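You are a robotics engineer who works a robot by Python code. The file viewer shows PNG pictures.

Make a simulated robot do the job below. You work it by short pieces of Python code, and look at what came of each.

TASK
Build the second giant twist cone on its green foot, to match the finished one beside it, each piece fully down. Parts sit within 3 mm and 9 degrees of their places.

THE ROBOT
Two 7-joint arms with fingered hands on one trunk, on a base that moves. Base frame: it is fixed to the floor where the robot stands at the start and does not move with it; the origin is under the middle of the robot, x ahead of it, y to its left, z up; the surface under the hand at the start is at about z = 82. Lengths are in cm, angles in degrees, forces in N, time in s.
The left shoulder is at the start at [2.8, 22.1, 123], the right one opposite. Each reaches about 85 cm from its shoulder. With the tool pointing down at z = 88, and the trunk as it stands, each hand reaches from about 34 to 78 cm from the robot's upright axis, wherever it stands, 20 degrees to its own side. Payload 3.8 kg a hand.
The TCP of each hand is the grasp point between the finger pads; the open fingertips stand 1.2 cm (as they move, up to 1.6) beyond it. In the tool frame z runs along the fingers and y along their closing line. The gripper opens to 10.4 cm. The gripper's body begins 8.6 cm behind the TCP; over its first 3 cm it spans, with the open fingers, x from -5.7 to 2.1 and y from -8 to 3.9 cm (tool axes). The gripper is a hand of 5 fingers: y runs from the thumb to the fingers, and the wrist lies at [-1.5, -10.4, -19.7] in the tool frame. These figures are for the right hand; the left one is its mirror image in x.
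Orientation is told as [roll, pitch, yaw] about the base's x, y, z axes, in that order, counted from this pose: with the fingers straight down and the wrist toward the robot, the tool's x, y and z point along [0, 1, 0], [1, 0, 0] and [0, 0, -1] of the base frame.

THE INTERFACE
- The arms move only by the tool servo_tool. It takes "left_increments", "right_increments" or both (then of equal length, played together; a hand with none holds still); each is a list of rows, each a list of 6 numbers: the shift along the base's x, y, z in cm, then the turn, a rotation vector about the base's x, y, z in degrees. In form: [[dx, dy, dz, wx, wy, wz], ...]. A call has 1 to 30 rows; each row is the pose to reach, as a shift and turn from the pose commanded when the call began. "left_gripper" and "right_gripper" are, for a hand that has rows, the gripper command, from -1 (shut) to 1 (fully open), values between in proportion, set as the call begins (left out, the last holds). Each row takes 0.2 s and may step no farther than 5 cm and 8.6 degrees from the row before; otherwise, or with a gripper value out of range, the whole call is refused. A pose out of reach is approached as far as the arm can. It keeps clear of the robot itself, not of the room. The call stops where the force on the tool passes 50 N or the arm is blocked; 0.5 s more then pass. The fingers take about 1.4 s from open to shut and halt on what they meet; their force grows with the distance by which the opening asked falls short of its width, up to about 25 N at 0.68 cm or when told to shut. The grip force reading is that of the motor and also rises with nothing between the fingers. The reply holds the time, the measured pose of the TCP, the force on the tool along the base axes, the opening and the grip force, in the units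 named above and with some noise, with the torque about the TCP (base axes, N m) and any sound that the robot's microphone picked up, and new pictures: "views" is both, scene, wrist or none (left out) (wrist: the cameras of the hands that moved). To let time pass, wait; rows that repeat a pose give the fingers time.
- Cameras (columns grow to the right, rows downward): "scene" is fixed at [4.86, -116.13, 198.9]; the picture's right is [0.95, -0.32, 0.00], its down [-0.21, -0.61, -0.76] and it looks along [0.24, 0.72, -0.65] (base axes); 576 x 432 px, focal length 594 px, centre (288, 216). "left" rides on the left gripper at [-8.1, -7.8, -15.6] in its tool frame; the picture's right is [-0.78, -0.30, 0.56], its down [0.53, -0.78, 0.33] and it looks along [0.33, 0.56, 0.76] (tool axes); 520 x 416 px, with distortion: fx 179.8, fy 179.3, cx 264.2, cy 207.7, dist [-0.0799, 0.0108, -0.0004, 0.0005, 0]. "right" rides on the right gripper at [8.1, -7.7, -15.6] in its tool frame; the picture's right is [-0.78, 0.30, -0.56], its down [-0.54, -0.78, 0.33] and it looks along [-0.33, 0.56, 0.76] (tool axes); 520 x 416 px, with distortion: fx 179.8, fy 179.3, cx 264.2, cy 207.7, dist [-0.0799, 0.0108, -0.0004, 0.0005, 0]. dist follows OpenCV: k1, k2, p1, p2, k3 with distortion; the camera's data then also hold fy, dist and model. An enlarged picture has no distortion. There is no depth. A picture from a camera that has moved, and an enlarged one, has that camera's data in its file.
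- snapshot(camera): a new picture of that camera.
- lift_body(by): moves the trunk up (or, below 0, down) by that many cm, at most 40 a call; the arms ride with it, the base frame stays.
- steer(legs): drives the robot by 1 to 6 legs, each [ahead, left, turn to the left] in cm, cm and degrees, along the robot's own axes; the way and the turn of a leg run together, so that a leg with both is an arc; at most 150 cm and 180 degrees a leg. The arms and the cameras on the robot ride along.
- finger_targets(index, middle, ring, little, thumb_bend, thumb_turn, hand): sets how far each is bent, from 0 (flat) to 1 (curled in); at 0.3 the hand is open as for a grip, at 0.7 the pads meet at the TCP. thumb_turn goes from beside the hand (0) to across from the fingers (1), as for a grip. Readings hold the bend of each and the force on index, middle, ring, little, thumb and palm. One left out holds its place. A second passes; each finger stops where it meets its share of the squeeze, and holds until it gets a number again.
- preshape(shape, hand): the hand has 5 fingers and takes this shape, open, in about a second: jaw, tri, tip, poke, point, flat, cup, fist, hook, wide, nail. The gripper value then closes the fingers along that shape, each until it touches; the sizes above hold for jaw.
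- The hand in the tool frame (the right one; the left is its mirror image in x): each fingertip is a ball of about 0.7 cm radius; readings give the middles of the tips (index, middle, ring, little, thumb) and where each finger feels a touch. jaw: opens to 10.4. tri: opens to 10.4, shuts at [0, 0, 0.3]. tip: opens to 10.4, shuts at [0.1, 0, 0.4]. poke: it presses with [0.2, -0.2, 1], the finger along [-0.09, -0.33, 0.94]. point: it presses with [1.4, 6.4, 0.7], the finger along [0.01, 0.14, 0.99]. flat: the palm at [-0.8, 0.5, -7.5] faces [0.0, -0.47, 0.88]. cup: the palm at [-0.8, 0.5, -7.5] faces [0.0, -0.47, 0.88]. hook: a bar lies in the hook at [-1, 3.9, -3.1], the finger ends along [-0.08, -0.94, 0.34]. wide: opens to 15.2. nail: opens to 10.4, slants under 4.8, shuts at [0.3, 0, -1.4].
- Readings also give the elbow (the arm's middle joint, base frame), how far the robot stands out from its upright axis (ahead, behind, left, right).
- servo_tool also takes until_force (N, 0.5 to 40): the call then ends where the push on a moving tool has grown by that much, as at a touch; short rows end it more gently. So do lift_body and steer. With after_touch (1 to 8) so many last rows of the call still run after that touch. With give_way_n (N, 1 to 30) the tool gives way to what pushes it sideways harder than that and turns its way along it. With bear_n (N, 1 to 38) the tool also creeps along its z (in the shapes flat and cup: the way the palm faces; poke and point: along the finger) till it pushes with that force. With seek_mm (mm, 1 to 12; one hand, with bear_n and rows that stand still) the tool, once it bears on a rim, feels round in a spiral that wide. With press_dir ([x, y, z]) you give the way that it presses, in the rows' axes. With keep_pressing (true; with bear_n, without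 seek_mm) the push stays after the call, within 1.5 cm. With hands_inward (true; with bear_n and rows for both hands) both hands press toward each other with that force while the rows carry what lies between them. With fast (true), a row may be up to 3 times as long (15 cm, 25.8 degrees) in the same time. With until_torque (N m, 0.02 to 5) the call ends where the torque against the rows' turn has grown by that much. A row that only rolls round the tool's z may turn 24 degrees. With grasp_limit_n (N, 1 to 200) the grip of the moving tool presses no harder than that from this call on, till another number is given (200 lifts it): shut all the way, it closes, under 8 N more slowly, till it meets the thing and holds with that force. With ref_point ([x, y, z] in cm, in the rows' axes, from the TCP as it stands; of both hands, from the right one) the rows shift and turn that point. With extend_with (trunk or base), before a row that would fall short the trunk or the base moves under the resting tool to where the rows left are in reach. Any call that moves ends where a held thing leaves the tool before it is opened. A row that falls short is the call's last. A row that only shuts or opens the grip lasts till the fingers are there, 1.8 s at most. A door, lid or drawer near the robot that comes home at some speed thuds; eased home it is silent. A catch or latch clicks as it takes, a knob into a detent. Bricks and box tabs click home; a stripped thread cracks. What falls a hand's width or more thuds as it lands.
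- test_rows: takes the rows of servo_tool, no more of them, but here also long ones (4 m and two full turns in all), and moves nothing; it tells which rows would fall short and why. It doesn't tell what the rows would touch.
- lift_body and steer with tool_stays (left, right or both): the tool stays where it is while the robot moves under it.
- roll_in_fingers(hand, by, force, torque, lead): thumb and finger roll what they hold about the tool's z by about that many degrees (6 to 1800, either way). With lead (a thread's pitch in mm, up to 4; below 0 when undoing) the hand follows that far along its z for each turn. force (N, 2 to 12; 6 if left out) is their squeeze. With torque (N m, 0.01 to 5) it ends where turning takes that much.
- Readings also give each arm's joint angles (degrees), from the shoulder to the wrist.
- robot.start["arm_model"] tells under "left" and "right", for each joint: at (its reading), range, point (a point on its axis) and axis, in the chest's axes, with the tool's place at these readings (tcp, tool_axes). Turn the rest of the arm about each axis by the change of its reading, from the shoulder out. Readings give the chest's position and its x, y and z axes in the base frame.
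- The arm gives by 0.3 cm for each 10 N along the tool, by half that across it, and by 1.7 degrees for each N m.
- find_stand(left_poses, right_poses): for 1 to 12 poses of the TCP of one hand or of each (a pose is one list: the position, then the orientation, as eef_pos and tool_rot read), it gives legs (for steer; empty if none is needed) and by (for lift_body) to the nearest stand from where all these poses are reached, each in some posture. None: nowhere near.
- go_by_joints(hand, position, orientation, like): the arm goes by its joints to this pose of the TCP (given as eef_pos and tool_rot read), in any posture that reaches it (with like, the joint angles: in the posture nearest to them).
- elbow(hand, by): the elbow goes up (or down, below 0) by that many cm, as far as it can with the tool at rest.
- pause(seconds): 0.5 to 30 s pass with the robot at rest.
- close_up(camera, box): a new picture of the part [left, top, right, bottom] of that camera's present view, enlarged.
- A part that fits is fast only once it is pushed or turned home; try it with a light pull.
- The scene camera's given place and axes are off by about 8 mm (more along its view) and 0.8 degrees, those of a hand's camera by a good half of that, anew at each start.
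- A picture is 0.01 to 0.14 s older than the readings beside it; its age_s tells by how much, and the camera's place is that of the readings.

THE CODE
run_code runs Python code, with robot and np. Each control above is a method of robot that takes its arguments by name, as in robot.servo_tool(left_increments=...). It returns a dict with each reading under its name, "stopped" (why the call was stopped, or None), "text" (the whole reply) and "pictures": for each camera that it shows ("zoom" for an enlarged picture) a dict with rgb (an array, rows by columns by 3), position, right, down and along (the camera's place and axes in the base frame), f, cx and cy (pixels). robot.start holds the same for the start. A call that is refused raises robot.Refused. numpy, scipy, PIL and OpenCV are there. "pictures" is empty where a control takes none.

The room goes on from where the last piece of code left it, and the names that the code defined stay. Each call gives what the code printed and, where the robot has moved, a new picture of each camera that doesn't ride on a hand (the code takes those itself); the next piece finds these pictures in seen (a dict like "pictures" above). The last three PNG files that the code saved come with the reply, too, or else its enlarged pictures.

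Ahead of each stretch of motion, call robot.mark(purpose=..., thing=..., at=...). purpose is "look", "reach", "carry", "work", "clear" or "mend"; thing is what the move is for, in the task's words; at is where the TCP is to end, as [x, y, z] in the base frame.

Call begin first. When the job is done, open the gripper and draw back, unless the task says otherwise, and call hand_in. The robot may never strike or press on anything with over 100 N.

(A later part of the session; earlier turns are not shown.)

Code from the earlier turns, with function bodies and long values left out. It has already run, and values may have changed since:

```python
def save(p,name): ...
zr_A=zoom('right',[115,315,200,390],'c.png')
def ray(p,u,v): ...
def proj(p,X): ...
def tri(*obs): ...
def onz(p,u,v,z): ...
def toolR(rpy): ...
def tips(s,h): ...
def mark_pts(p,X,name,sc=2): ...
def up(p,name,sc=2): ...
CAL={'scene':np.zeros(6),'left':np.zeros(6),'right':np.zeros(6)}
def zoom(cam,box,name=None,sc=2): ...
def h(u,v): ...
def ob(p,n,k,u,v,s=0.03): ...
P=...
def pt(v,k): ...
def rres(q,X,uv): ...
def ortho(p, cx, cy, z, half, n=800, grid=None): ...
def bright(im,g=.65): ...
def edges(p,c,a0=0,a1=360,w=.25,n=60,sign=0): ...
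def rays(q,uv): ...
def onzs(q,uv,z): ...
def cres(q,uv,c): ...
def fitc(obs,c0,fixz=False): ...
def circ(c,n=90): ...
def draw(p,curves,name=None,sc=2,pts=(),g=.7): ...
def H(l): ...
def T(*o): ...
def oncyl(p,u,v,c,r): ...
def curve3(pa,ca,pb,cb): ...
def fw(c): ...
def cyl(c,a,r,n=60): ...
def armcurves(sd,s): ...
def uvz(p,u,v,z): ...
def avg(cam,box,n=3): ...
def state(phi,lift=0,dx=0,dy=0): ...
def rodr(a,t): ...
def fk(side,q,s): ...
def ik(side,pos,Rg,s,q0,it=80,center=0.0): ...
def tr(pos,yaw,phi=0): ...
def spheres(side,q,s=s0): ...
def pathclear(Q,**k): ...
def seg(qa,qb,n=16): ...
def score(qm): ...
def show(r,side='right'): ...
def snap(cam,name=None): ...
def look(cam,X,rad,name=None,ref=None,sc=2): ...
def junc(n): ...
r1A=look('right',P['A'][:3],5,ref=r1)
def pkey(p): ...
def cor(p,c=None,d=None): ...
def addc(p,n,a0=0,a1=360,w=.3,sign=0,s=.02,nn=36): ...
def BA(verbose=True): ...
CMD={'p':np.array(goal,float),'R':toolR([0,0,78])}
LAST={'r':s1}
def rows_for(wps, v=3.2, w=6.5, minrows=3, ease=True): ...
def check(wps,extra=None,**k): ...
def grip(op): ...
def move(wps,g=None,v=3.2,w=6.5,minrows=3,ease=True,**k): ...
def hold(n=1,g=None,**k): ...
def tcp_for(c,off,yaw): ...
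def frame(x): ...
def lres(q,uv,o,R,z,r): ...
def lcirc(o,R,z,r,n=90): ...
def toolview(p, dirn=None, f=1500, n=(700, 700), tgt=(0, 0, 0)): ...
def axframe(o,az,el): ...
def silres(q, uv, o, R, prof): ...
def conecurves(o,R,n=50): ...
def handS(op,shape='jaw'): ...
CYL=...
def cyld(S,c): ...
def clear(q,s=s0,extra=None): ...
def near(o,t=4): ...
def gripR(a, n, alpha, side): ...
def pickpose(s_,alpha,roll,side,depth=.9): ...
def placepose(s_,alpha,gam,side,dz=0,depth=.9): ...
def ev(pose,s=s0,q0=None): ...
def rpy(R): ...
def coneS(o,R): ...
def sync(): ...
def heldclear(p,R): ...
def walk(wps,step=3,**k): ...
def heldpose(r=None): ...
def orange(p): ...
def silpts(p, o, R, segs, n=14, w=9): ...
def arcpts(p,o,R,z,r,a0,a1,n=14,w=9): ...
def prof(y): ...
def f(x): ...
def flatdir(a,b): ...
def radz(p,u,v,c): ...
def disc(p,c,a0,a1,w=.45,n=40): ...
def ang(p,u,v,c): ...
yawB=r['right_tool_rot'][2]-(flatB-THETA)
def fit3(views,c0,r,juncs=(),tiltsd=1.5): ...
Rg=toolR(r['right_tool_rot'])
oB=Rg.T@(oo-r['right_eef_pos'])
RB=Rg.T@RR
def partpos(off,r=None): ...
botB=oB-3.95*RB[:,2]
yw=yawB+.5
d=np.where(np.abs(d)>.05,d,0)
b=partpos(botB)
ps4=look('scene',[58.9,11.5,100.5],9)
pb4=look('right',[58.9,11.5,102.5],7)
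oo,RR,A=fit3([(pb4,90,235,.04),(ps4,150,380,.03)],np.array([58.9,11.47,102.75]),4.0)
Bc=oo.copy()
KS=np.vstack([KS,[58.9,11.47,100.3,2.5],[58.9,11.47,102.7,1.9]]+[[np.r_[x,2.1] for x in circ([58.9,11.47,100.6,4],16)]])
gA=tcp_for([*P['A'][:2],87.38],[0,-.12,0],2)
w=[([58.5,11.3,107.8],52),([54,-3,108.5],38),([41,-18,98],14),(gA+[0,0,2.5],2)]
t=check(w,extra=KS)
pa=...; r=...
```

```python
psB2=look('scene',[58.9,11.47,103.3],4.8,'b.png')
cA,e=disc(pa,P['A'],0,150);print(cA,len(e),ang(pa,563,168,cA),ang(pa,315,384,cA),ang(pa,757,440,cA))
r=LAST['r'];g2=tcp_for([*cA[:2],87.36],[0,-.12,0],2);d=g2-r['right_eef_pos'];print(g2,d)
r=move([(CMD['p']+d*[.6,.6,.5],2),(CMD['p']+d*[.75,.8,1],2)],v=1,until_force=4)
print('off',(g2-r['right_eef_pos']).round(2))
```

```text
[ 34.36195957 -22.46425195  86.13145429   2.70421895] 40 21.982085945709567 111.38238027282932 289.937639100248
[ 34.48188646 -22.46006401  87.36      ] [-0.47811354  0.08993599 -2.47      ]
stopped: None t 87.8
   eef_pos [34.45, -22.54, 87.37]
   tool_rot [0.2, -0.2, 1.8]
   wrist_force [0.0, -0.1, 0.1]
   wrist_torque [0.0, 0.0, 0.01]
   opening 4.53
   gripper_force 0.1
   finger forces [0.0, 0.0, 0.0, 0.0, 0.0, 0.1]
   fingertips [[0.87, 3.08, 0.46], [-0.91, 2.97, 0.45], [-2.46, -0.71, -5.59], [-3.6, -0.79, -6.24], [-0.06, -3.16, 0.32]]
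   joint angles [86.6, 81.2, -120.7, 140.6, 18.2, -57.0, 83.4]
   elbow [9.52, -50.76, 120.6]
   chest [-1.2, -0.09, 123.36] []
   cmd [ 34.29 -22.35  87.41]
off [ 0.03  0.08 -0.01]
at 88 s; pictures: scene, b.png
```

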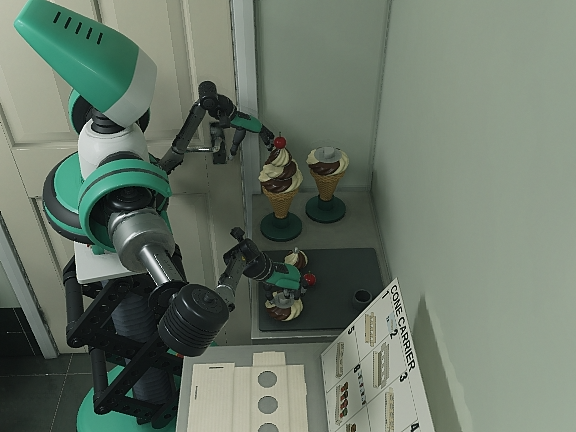

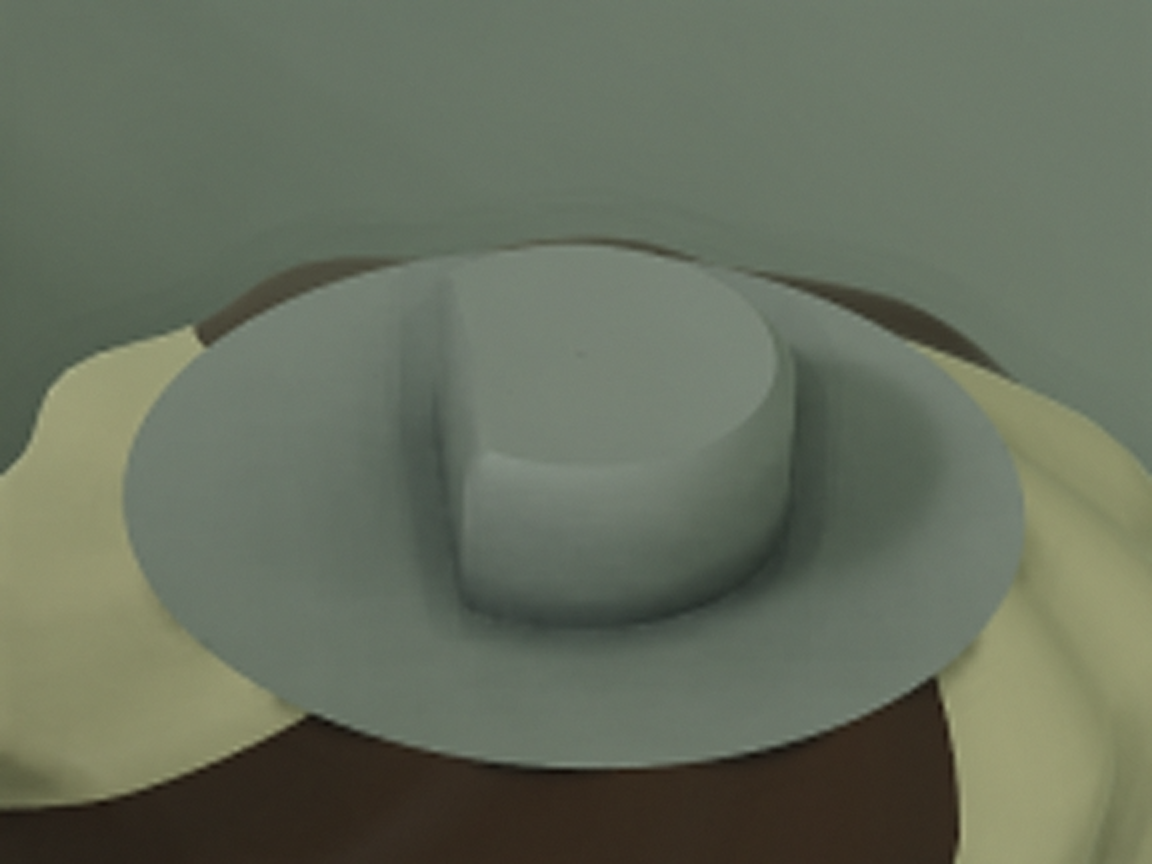

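```python
r=hold(5,g=-1,grasp_limit_n=10)
pa2=look('right',[34.5,-22.4,86.5],4.5);cA2,e=disc(pa2,cA,20,170);draw(pa2,[circ(cA2)],'a.png',g=.8)
cB,e=disc(psB2,[58.88,11.46,102.58,4],150,380);print(cA2,cB,ang(psB2,310,714,cB),ang(psB2,935,677,cB),'flat',flatdir(onz(cor(psB2),*h(457,272),104.35),onz(cor(psB2),*h(487,451),104.35)))
print('A flat',flatdir(onz(cor(pa),*h(597,272),87.9),onz(cor(pa),*h(535,452),87.9)),flatdir(onz(cor(r1A),*h(686,327),87.9),onz(cor(r1A),*h(478,283),87.9)),flatdir(onz(cor(zr_A),*h(527,387),87.9),onz(cor(zr_A),*h(463,528),87.9)))
```

```text
stopped: None t 89.7
   eef_pos [34.55, -22.49, 87.52]
   tool_rot [0.3, -0.1, 1.8]
   wrist_force [-0.4, 0.3, 3.5]
   wrist_torque [0.02, 0.11, 0.04]
   opening 2.0
   gripper_force 9.8
   finger forces [4.4, 5.4, 0.0, 0.1, 12.7, 0.1]
   fingertips [[0.97, 1.45, 0.35], [-0.78, 1.65, 0.37], [-2.45, -0.76, -6.08], [-3.52, -0.82, -6.66], [-0.01, -1.98, 0.28]]
   joint angles [86.7, 81.3, -120.7, 140.7, 18.6, -57.1, 83.2]
   elbow [9.52, -50.76, 120.6]
   chest [-1.23, -0.07, 123.36] ['right_touch: [[0.64, 1.04, 0.3], [-0.59, 1.19, 0.43], -, -, [0.17, -1.7, 0.54]]']
[ 34.50866491 -22.59605681  86.13145429   2.70421895] [ 58.79936279  11.39990721 102.58         4.        ] 213.81878732007033 300.49632789210335 flat 164.40971933567855
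A flat 93.83335567808854 93.10615620447709 94.15750243754735
at 90 s; pictures: scene, a.png
```

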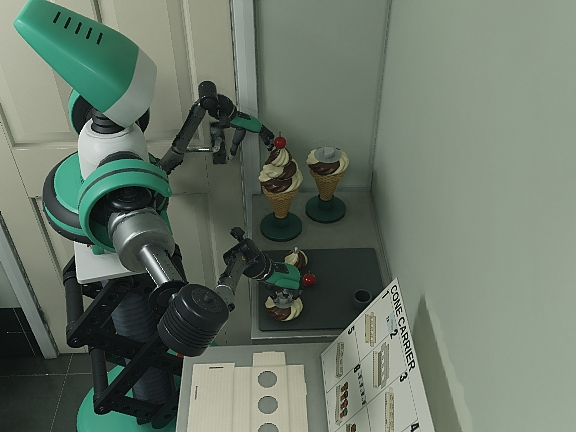

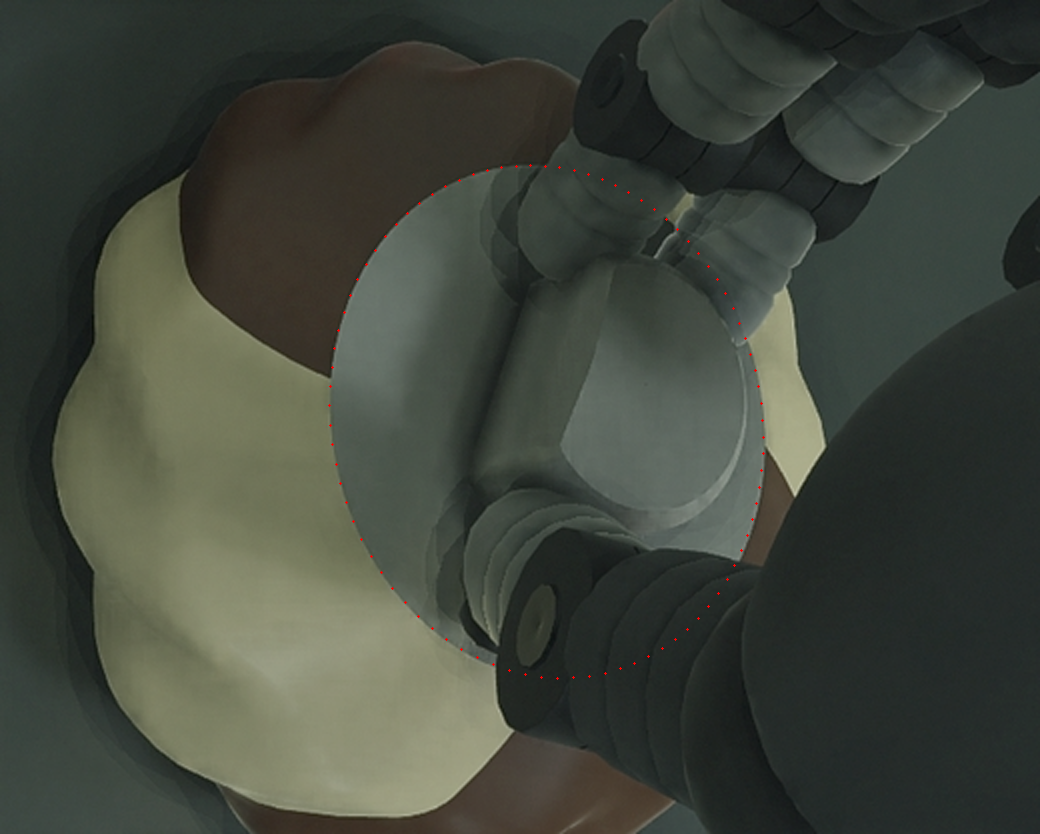

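```python
r=LAST['r'];bc=ang(pa2,331,378,cA2);flatA=bc-17.4;print(bc,flatA)
Rg=toolR(r['right_tool_rot']);oA=Rg.T@(cA2[:3]-r['right_eef_pos']);print(oA)
yawA=r['right_tool_rot'][2]+164.4-flatA;tA=tcp_for([58.86,11.44,105.84],oA,yawA);print(yawA,tA)
sync();HS,HN=handS(2.5,'tri')
w=[([35.6,-22.3,92],4),([46,-16,103],28),([56.5,-2,110],56),(tA+[0,0,2.25],yawA)]
t=check(w,v=2.4,extra=KS)
robot.mark(purpose='carry',thing='middle swirl tier',at=[float(x) for x in tA.round(1)])
if t.startswith('every'):
    r=move(w,v=2.4)
    pa4=look('right',[58.9,11.5,107],6,'a.png');ps4=look('scene',[58.9,11.5,106],7,'b.png');pl4=look('left',[58.9,11.5,106.5],6,'c.png')
```

```text
111.64006518855741 94.24006518855742
[-0.11197463 -0.04706942  1.38789841]
71.9599348114426 [ 58.76810657  11.51943202 107.22789841]
28 rows; every row is in reach 
  [100.   2. -88.  47. 111. -62. -30.] {'front': (7.4, 'mcp'), 'leftwall': (4.0, 'pip'), 'table': (5.3, 'tip'), 'model': (9.3, 'cam'), 'poster': (12.2, 'ring'), 'larm': (13.1, 'tip'), 'extra': (3.9, 'tip'), 'A': (-0.4, 'tip'), 'C': (10.8, 'pip'), 'cherry': (5.5, 'pip'), 'stand': (13.2, 'pip'), 'foot': (21.1, 'tip'), 'mfoot': (23.5, 'tip')}
stopped: None t 96.0
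   eef_pos [58.62, 11.59, 109.48]
   tool_rot [-0.3, -0.1, 71.9]
   wrist_force [0.3, -0.3, -0.5]
   wrist_torque [0.0, 0.01, -0.01]
   opening 1.85
   gripper_force 9.6
   finger forces [5.8, 5.7, 0.0, 0.1, 10.1, 0.0]
   fingertips [[0.79, 1.48, 0.36], [-0.84, 1.61, 0.37], [-2.63, -0.38, -6.67], [-3.76, -0.46, -7.0], [-0.01, -1.98, 0.28]]
   joint angles [98.8, 2.5, -87.3, 48.7, 108.9, -62.3, -29.2]
   elbow [31.95, -20.5, 125.61]
   chest [-1.19, -0.11, 123.32] ['right_touch: [[0.58, 1.11, 0.5], [-0.61, 1.19, 0.45], -, -, [0.07, -1.41, 0.32]]']
   cmd [ 58.77  11.52 109.48]
at 96 s; pictures: scene, a.png, b.png, c.png
```

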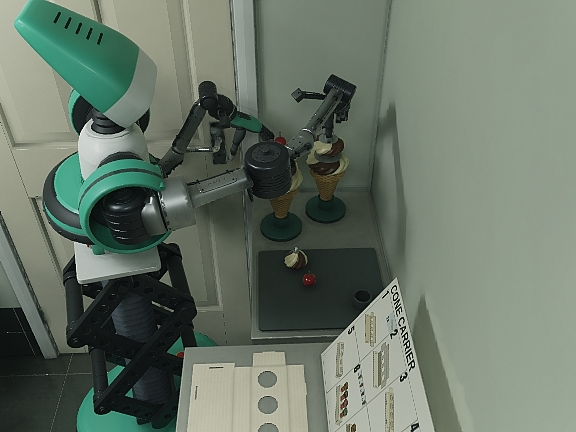

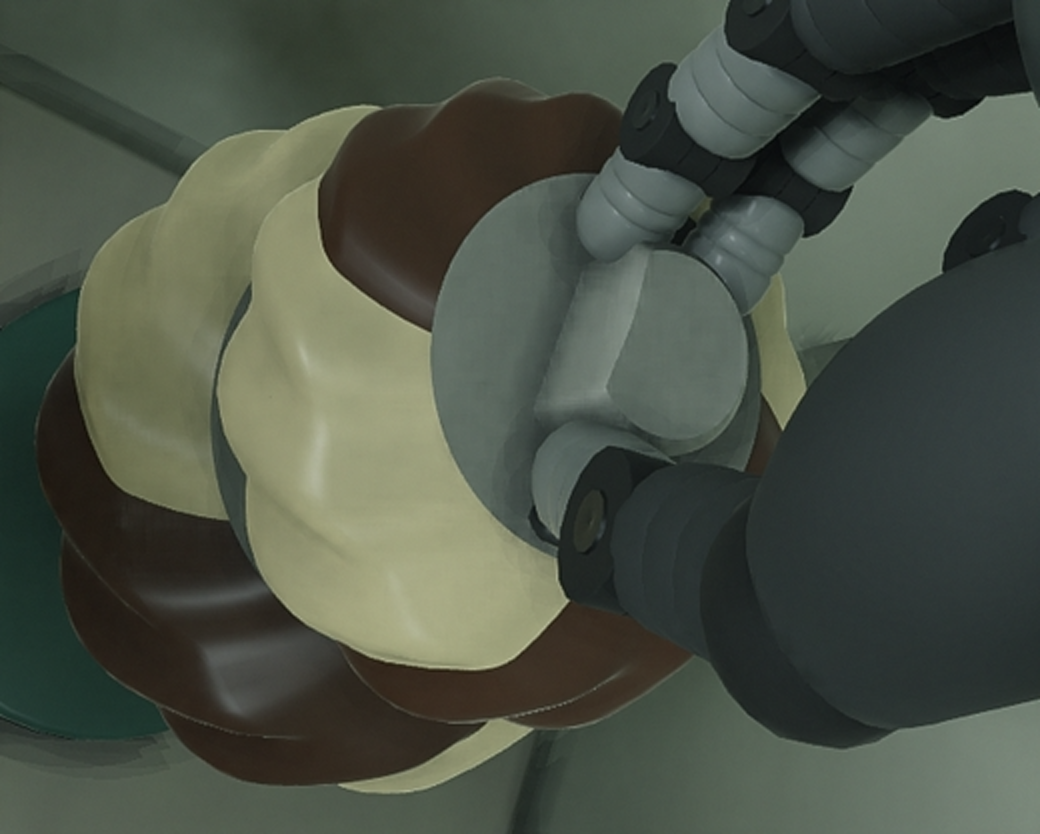

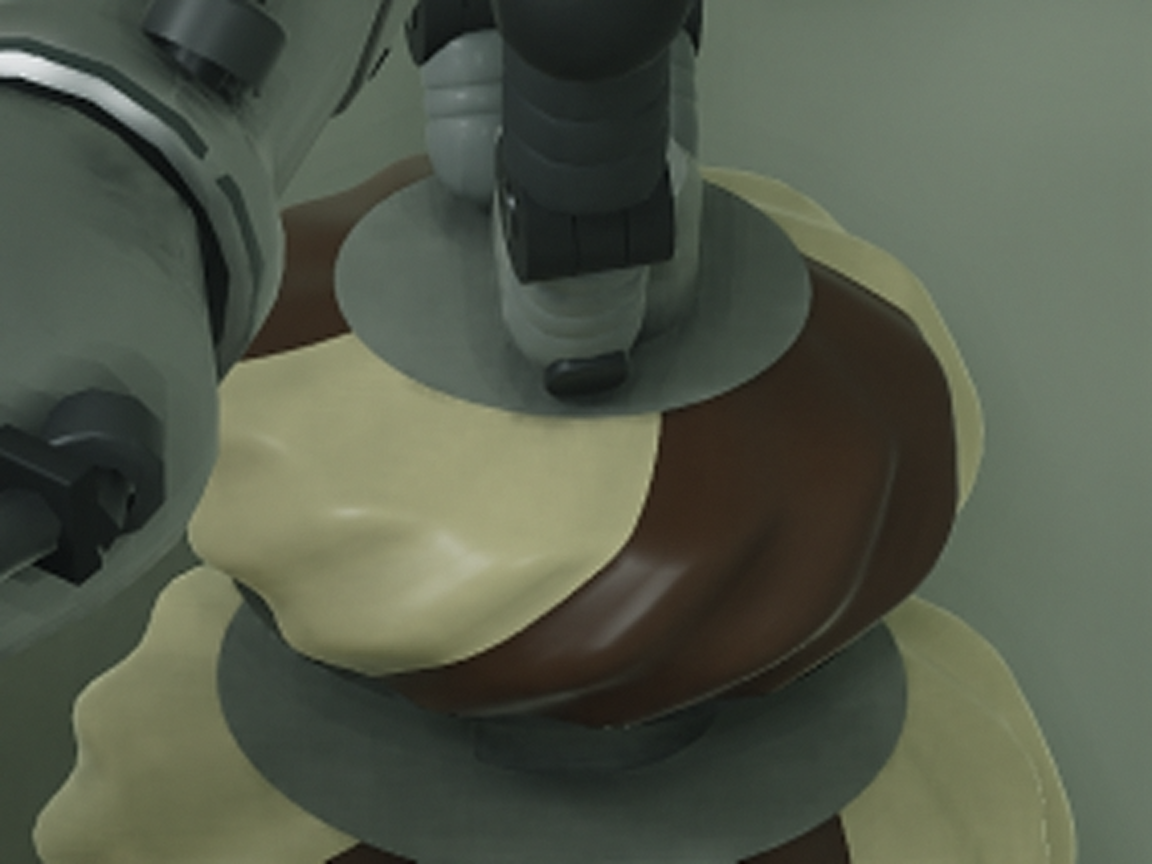

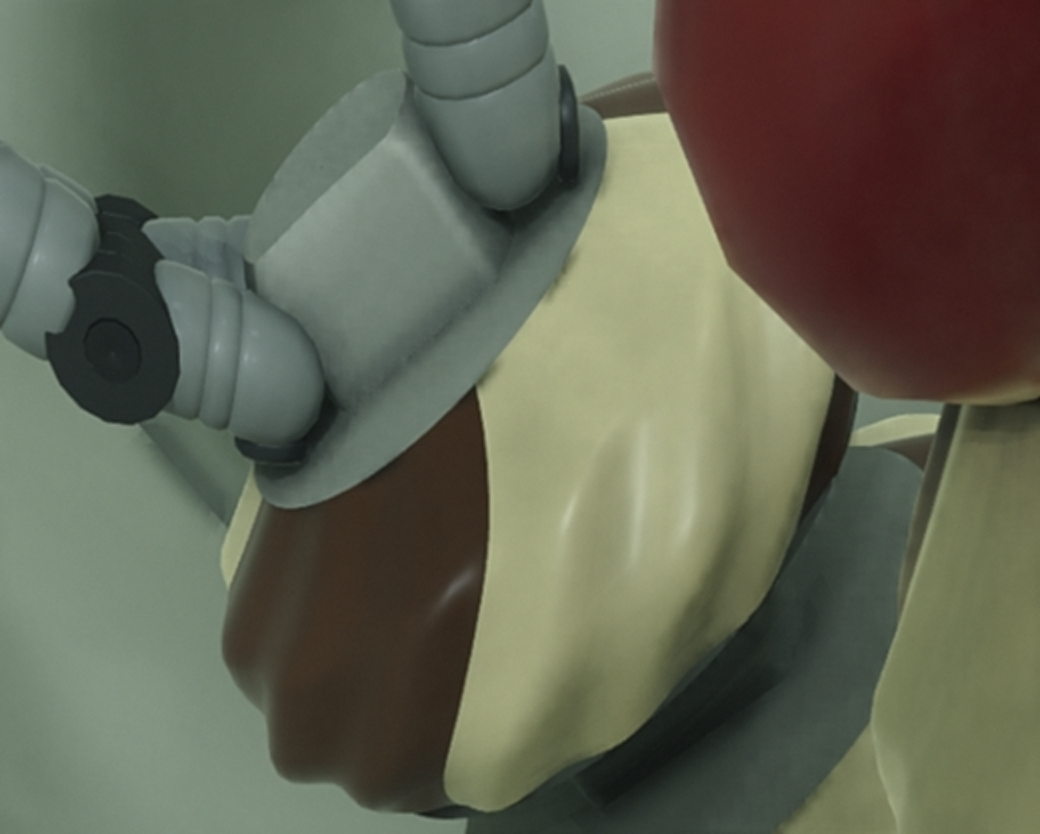

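```python
r=LAST['r'];Rg=toolR(r['right_tool_rot']);c0=np.array(r['right_eef_pos'])+Rg@oA;print(c0)
oo,RR,A=fit3([(pa4,100,235,.04),(ps4,120,390,.03)],c0,2.704,[(pa4,433,331),(ps4,352,332),(ps4,662,411),(pl4,476,386)])
print('left A',disc(pl4,np.r_[oo,2.704],120,260)[0])
print('B scene',disc(ps4,[58.88,11.46,102.58,4],130,225,w=.25)[0],disc(ps4,[58.88,11.46,102.58,4],300,380,w=.25)[0],'B right',disc(pa4,[58.88,11.46,102.58,4],180,215,w=.25)[0])
print('bottom',oo-3.26*RR[:,2])
draw(pa4,[lcirc(oo,RR,0,2.704),circ([58.88,11.46,102.58,4])],'a.png');draw(ps4,[lcirc(oo,RR,0,2.704),circ([58.88,11.46,102.58,4])],'b.png')
```

```text
[ 58.71946847  11.51051623 108.09262687]
  view right [58.75 11.31] 40
  view scene [58.7  11.42] 39
  fit [ 58.67  11.29 108.18  -0.12   0.41] rms 0.25
  junctions [np.float64(180.4), np.float64(182.8), np.float64(269.9), np.float64(178.1)]
left A [ 58.31746172  11.44175987 108.1781637    2.704     ]
B scene [ 58.81336442  11.44785735 102.58         4.        ] [ 58.80557751  11.42682679 102.58         4.        ] B right [ 58.9287046   11.20505404 102.58         4.        ]
bottom [ 58.64528844  11.28499935 104.91825496]
at 96 s; pictures: a.png, b.png
```

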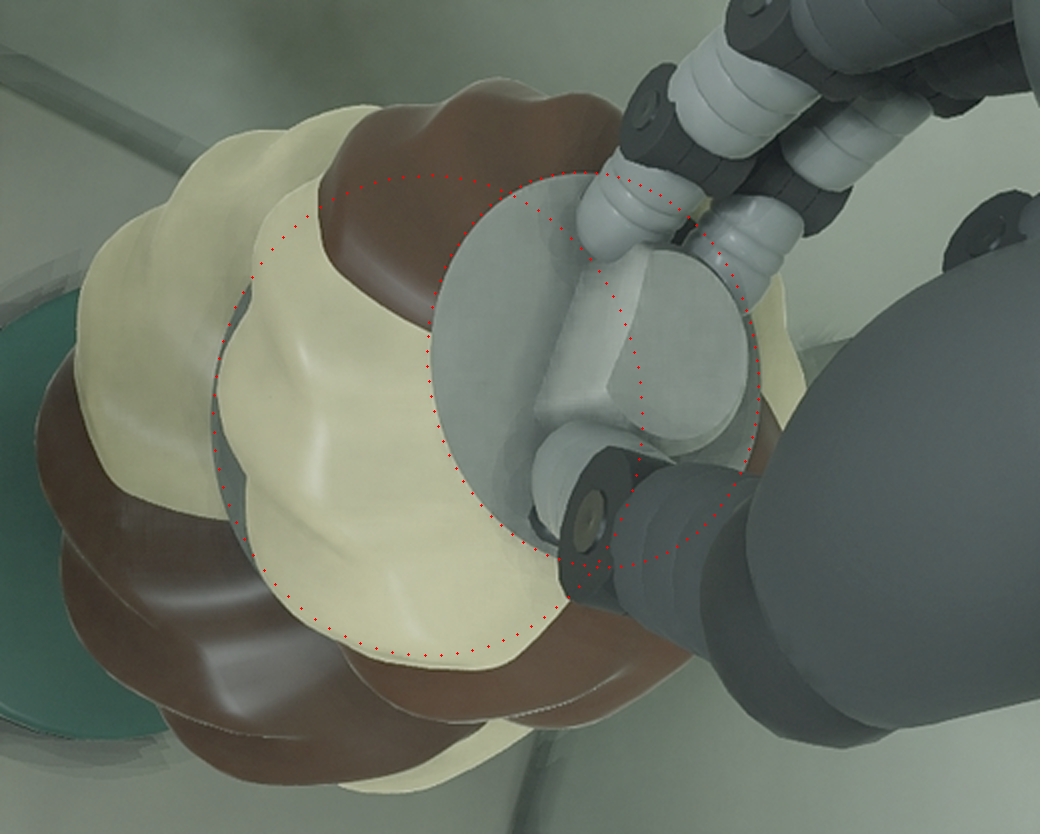

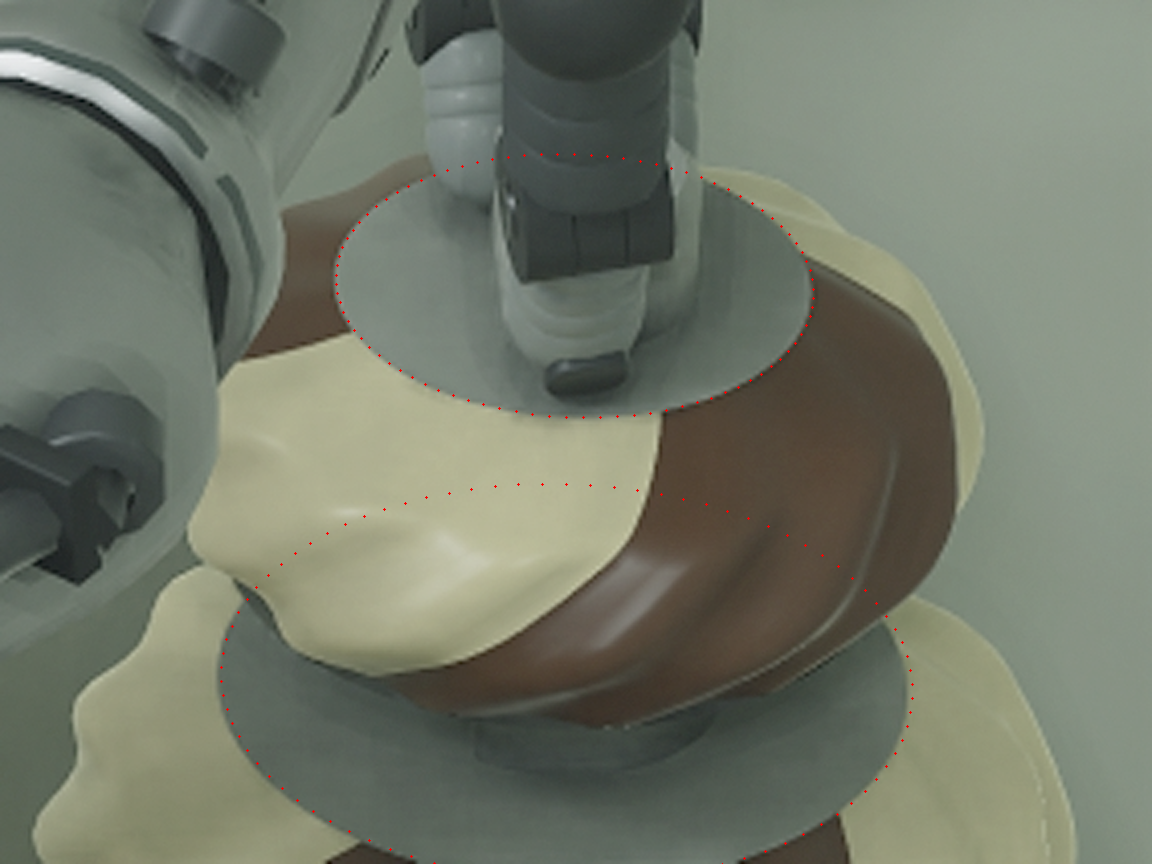

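```python
r=LAST['r'];Rg=toolR(r['right_tool_rot']);botA=Rg.T@(np.array([58.68,11.42,108.12-3.26])-r['right_eef_pos'])
yw=yawA+.7;tgt=np.array([58.82,11.43])
r=move([(CMD['p']+[.12,.03,-.35],yw)],minrows=1);b=partpos(botA);print('bottom',b.round(2))
d=(tgt-b[:2])*.7
r=move([(CMD['p']+[d[0],d[1],-.2],yw),(CMD['p']+[d[0],d[1],102.15-b[2]],yw)],v=.35,until_force=4);b=partpos(botA);print('bottom',b.round(2))
ps4=look('scene',[58.9,11.5,104.5],7);draw(ps4,[circ([58.83,11.44,105.84,2.7])],'b.png')
```

```text
stopped: None t 96.7
   eef_pos [58.87, 11.66, 109.0]
   tool_rot [-0.1, -0.1, 72.5]
   wrist_force [0.8, 0.3, -1.1]
   wrist_torque [0.04, 0.0, -0.02]
   opening 1.85
   gripper_force 10.1
   finger forces [5.8, 5.6, 0.0, 0.0, 10.0, 0.0]
   fingertips [[0.79, 1.48, 0.36], [-0.84, 1.61, 0.37], [-2.63, -0.38, -6.67], [-3.76, -0.46, -7.0], [-0.01, -1.98, 0.28]]
   joint angles [98.3, 1.8, -87.0, 47.3, 109.0, -62.6, -30.5]
   elbow [31.98, -19.99, 125.71]
   chest [-1.17, -0.06, 123.32] ['right_touch: [[0.59, 1.07, 0.38], [-0.59, 1.29, 0.43], -, -, [0.17, -1.51, 0.35]]']
   cmd [ 58.89  11.55 109.13]
bottom [ 58.92  11.5  104.38]
stopped: stopped in row 9 (right hand): the force on the tool changed by as much as was asked; the commanded pose now lies on the row's line, as far along as the tool got t 99.1
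   eef_pos [58.74, 11.47, 107.16]
   tool_rot [-0.2, -0.1, 72.5]
   wrist_force [-0.7, 0.5, 1.1]
   wrist_torque [0.02, -0.02, 0.0]
   opening 1.82
   gripper_force 9.6
   finger forces [5.0, 6.4, 0.0, 0.0, 10.4, 0.0]
   fingertips [[0.91, 1.46, 0.35], [-0.84, 1.61, 0.37], [-2.63, -0.38, -6.67], [-3.76, -0.46, -7.0], [-0.01, -1.98, 0.28]]
   joint angles [97.9, 2.5, -89.7, 48.6, 110.5, -60.2, -30.7]
   elbow [32.03, -20.24, 124.98]
   chest [-1.2, -0.03, 123.1] ['right_touch: [[0.63, 1.13, 0.42], [-0.61, 1.23, 0.46], -, -, [0.11, -1.5, 0.44]]']
   cmd [ 58.74  11.47 107.16]
bottom [ 58.79  11.3  102.54]
at 99 s; pictures: scene, b.png
```

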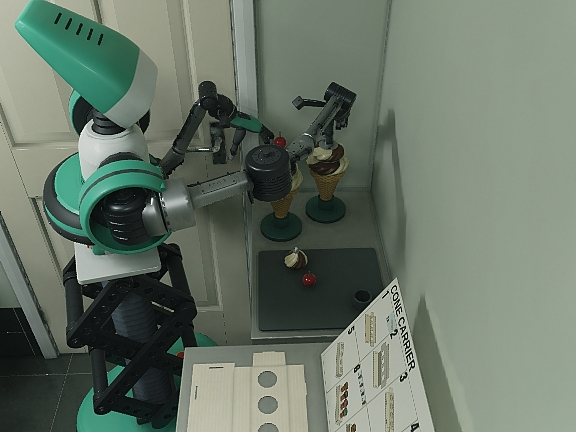

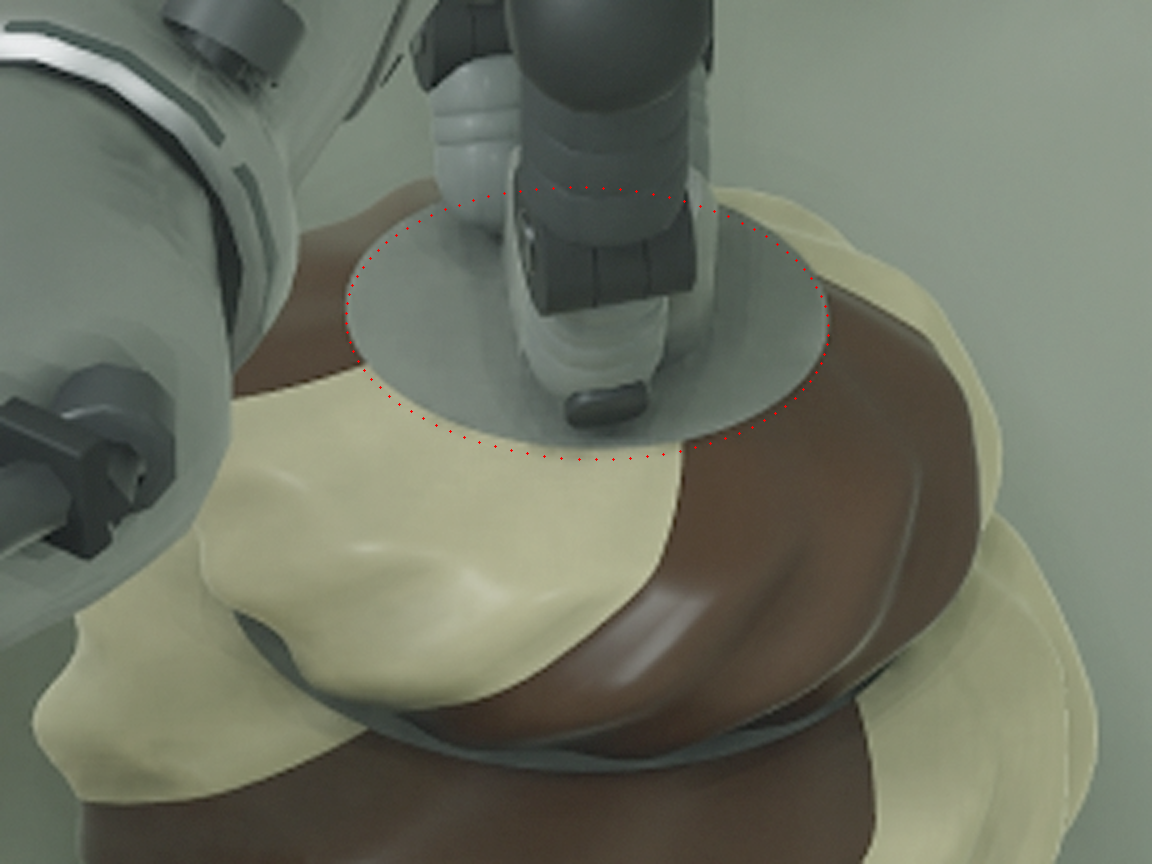

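```python
robot.mark(purpose='clear',thing='middle swirl tier',at=[58.7,11.2,110.5])
r=hold(1,g=grip(4.8));sync();del CYL['A']
KS=np.vstack([KS,[58.85,11.45,106.2,1.6]]+[[np.r_[x,1.8] for x in circ([58.85,11.45,104.2,3],12)]])
gC=tcp_for([*P['C'][:2],84.3],[0,-.1,0],20);HS,HN=handS(8,'tri')
w=[([58.6,11.2,110.8],72),([55,-2,110],58),([46,-8,98],32),(gC+[0,0,6],20)]
t=check(w,extra=KS)
robot.mark(purpose='reach',thing='small top tier',at=[float(x) for x in gC.round(1)])
if t.startswith('every'):
    r=move(w,g=grip(8.0))
    pc=look('right',[42.7,-8,85.5],4.5);draw(pc,[circ(P['C'],20),tips(r,'right')[[0,1,4]]],'a.png',g=.9)
    psB=look('scene',[51,10,104],14,'b.png')
    l3=snap('left');q=cor(l3)
    for az in (-35,-45,-55):
        print(az,[(el,proj(q,q['position']+22*np.array([np.cos(np.radians(el))*np.cos(np.radians(az)),np.cos(np.radians(el))*np.sin(np.radians(az)),np.sin(np.radians(el))]))[0].round(0).tolist()) for el in (-20,-25,-30,-35)])
```

```text
stopped: None t 100.9
   eef_pos [58.66, 11.56, 107.1]
   tool_rot [-0.2, -0.1, 72.5]
   wrist_force [0.1, 0.1, -0.5]
   wrist_torque [0.01, 0.05, 0.0]
   opening 4.91
   gripper_force 0.0
   finger forces [0.0, 0.0, 0.0, 0.0, 0.1, 0.0]
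   fingertips [[0.91, 3.15, 0.47], [-1.01, 3.11, 0.42], [-2.44, -0.69, -5.54], [-3.63, -0.96, -6.22], [0.01, -3.36, 0.31]]
   joint angles [97.9, 2.5, -89.7, 48.7, 110.5, -60.1, -30.7]
   elbow [32.03, -20.24, 124.98]
   chest [-1.19, -0.02, 123.11] []
17 rows; every row is in reach 
  [  93.   49. -114.  124.   38.  -55.   76.] {'front': (8.7, 'mcp'), 'leftwall': (2.6, 'pip'), 'table': (6.9, 'tip'), 'model': (6.9, 'pip'), 'poster': (22.8, 'fore'), 'larm': (12.7, 'cam'), 'extra': (1.9, 'tip'), 'C': (3.0, 'tip'), 'cherry': (6.2, 'tip'), 'stand': (16.3, 'ring'), 'foot': (15.3, 'tip'), 'mfoot': (9.5, 'tip')}
stopped: None t 104.7
   eef_pos [42.84, -7.91, 90.46]
   tool_rot [0.1, -0.1, 20.4]
   wrist_force [0.4, 0.3, -0.9]
   wrist_torque [0.0, -0.02, 0.0]
   opening 8.39
   gripper_force 0.1
   finger forces [0.0, 0.1, 0.0, 0.0, 0.0, 0.0]
   fingertips [[0.94, 4.73, 0.4], [-0.93, 4.84, 0.4], [-2.44, -0.69, -5.54], [-3.63, -0.96, -6.22], [-0.04, -4.9, 0.35]]
   joint angles [89.5, 49.8, -109.7, 123.7, 37.4, -56.2, 72.9]
   elbow [23.43, -42.72, 120.76]
   chest [-1.15, -0.02, 123.32] []
   cmd [42.79 -7.97 90.3 ]
-35 [(-20, [380.0, -25.0]), (-25, [382.0, 9.0]), (-30, [384.0, 37.0]), (-35, [386.0, 63.0])]
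-45 [(-20, [459.0, -79.0]), (-25, [443.0, -21.0]), (-30, [436.0, 19.0]), (-35, [431.0, 50.0])]
-55 [(-20, [721.0, -308.0]), (-25, [568.0, -94.0]), (-30, [515.0, -10.0]), (-35, [491.0, 37.0])]
at 105 s; pictures: scene, a.png, b.png
```

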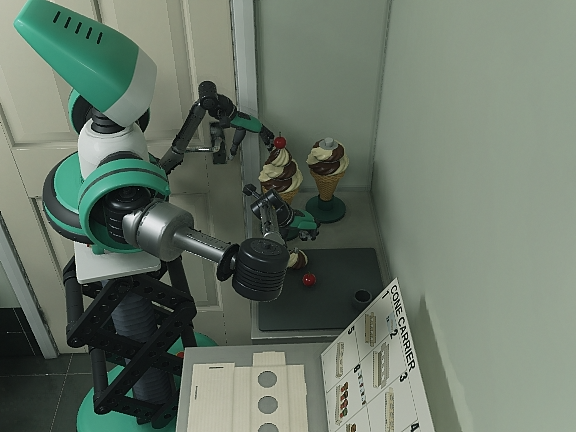

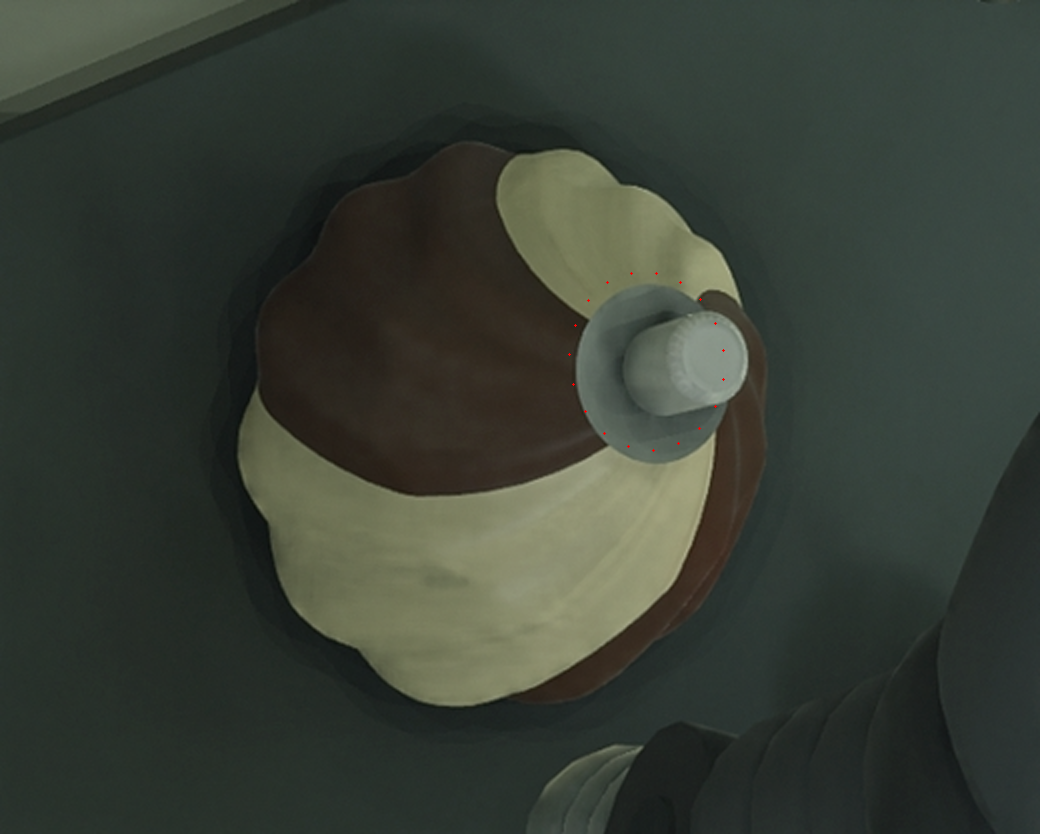

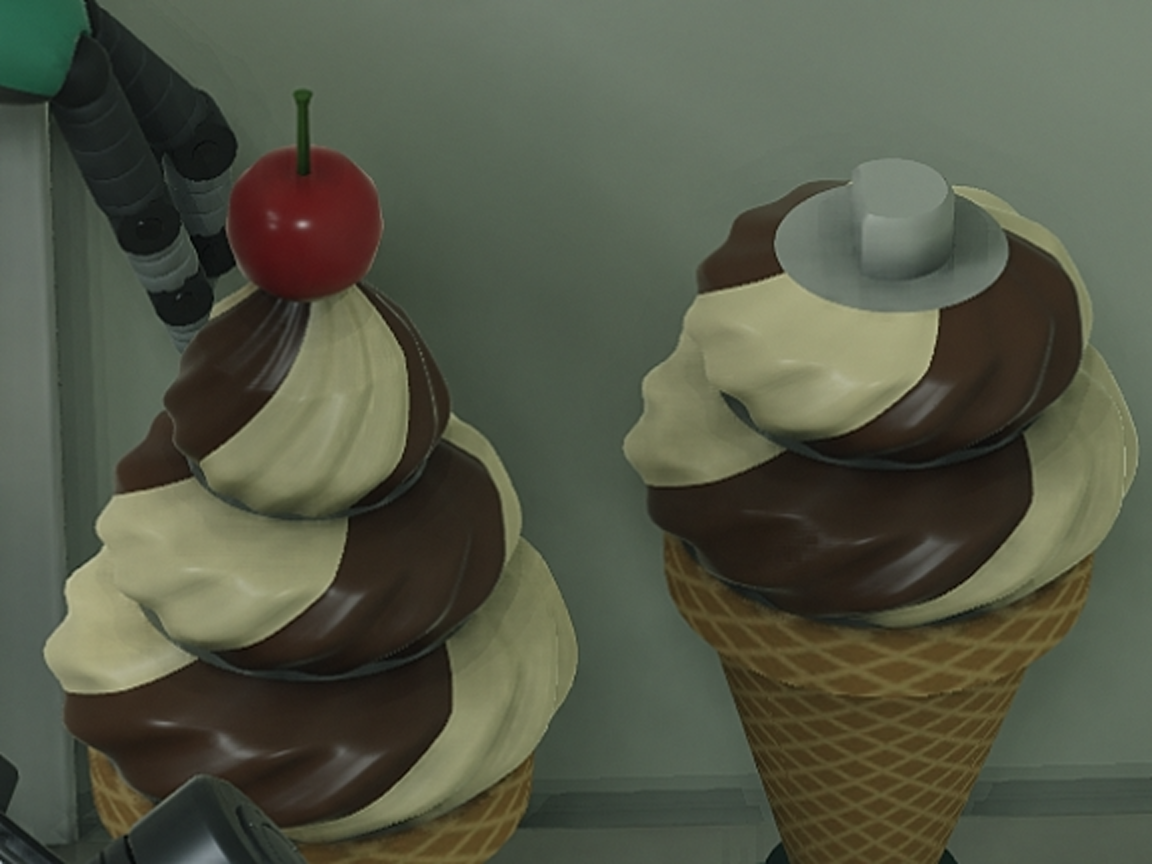

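```python
psA=look('scene',[58.85,11.45,106.6],3.6,'b.png')
cC,e=disc(pc,P['C'],60,260,w=.25);print(cC,len(e))
r=LAST['r'];g2=tcp_for([*cC[:2],84.3],[0,-.05,0],20);d=g2-r['right_eef_pos'];print(g2,d)
r=move([(CMD['p']+d*[.6,.6,.5],20),(CMD['p']+d*[.8,.8,1],20)],v=1.2,until_force=4);print('off',(g2-r['right_eef_pos']).round(2))
r=hold(5,g=-1,grasp_limit_n=9)
pc2=look('right',[42.7,-8,85.5],4.5);draw(pc2,[circ(cC,20),tips(r,'right')[[0,1,4]]],'a.png',g=.9)
```

```text
[42.65135771 -8.14223267 87.32243019  0.89935116] 39
[42.69834234 -8.12513166 84.3       ] [-0.14165766 -0.21513166 -6.16      ]
stopped: None t 107.6
   eef_pos [42.87, -8.13, 84.28]
   tool_rot [0.1, -0.1, 20.4]
   wrist_force [-0.1, 0.2, 1.0]
   wrist_torque [0.01, -0.02, 0.02]
   opening 8.39
   gripper_force 0.1
   finger forces [0.1, 0.0, 0.0, 0.0, 0.0, 0.0]
   fingertips [[0.94, 4.73, 0.4], [-0.93, 4.84, 0.4], [-2.44, -0.69, -5.54], [-3.63, -0.96, -6.22], [-0.04, -4.9, 0.35]]
   joint angles [83.0, 47.1, -112.8, 118.2, 28.1, -52.1, 77.4]
   elbow [24.15, -41.55, 117.48]
   chest [-1.12, -0.01, 123.06] []
   cmd [42.68 -8.14 84.14]
off [-0.17  0.    0.02]
stopped: None t 110.2
   eef_pos [42.88, -8.12, 84.3]
   tool_rot [0.1, -0.1, 20.4]
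   wrist_force [-0.1, 0.8, 0.4]
   wrist_torque [0.03, 0.02, 0.0]
   opening 5.03
   gripper_force 9.3
   finger forces [4.1, 5.1, 0.1, 0.0, 8.7, 0.0]
   fingertips [[0.83, 2.94, 0.39], [-0.92, 2.79, 0.44], [-2.52, -0.6, -6.3], [-3.62, -0.87, -6.72], [-0.02, -3.92, 0.23]]
   joint angles [83.0, 47.1, -112.8, 118.2, 28.0, -52.2, 77.4]
   elbow [24.15, -41.55, 117.48]
   chest [-1.13, -0.01, 123.06] ['right_touch: [[0.7, 2.45, 0.37], [-0.84, 2.25, 0.41], -, -, [0.11, -3.4, 0.38]]']
at 110 s; pictures: scene, b.png, a.png
```

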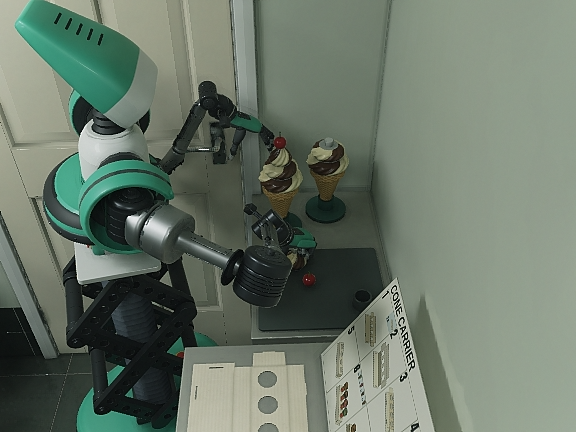

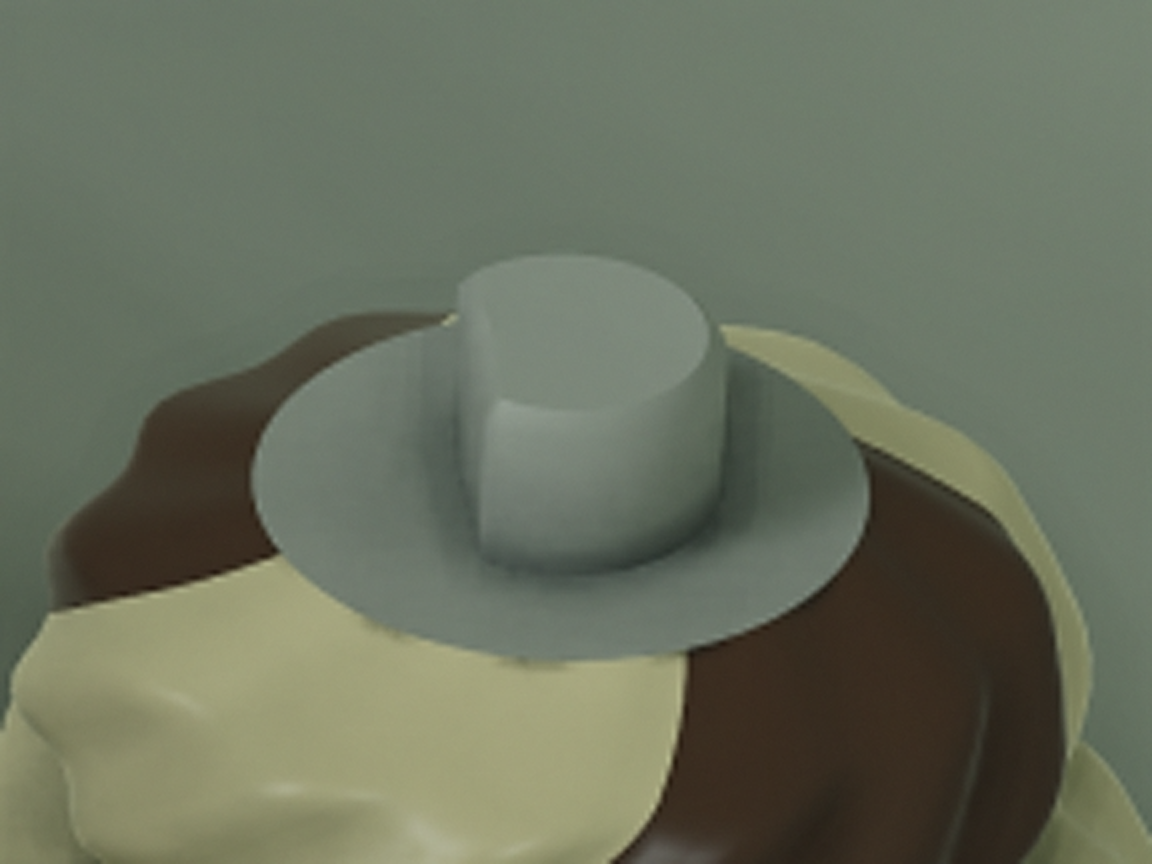

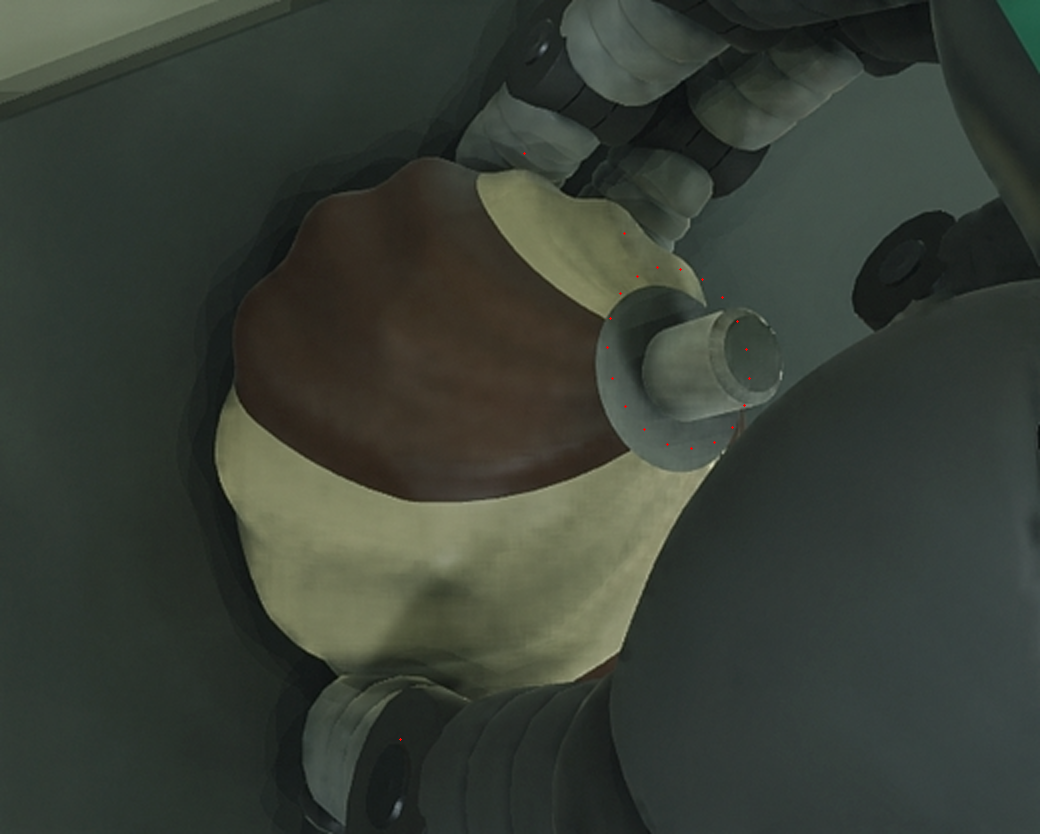

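```python
import inspect
print(CAL)
ps=snap('scene','s.png');pl=snap('left','l.png');pr=snap('right','r.png')
for p in (ps,pl,pr): print(p['position'],p['along'])
```

```text
{'scene': array([-0.0248843 , -0.27925869, -1.26344616, -0.608812  , -0.22026955,  0.09467789]), 'left': array([ 0.52217884, -0.10255783,  1.00544754,  0.20661483,  0.08074832, -0.16172223]), 'right': array([ 0.21145596, -0.49198224,  0.94163204, -0.10027497,  0.06865242,  0.38300013])}
[   4.86 -116.13  198.9 ] [ 0.2419  0.7231 -0.647 ]
[ 30.67  11.36 117.79] [ 0.5557  0.3335 -0.7616]
[32.58 -3.11 99.89] [ 0.6401 -0.1173 -0.7592]
at 110 s; pictures: s.png, l.png, r.png
```

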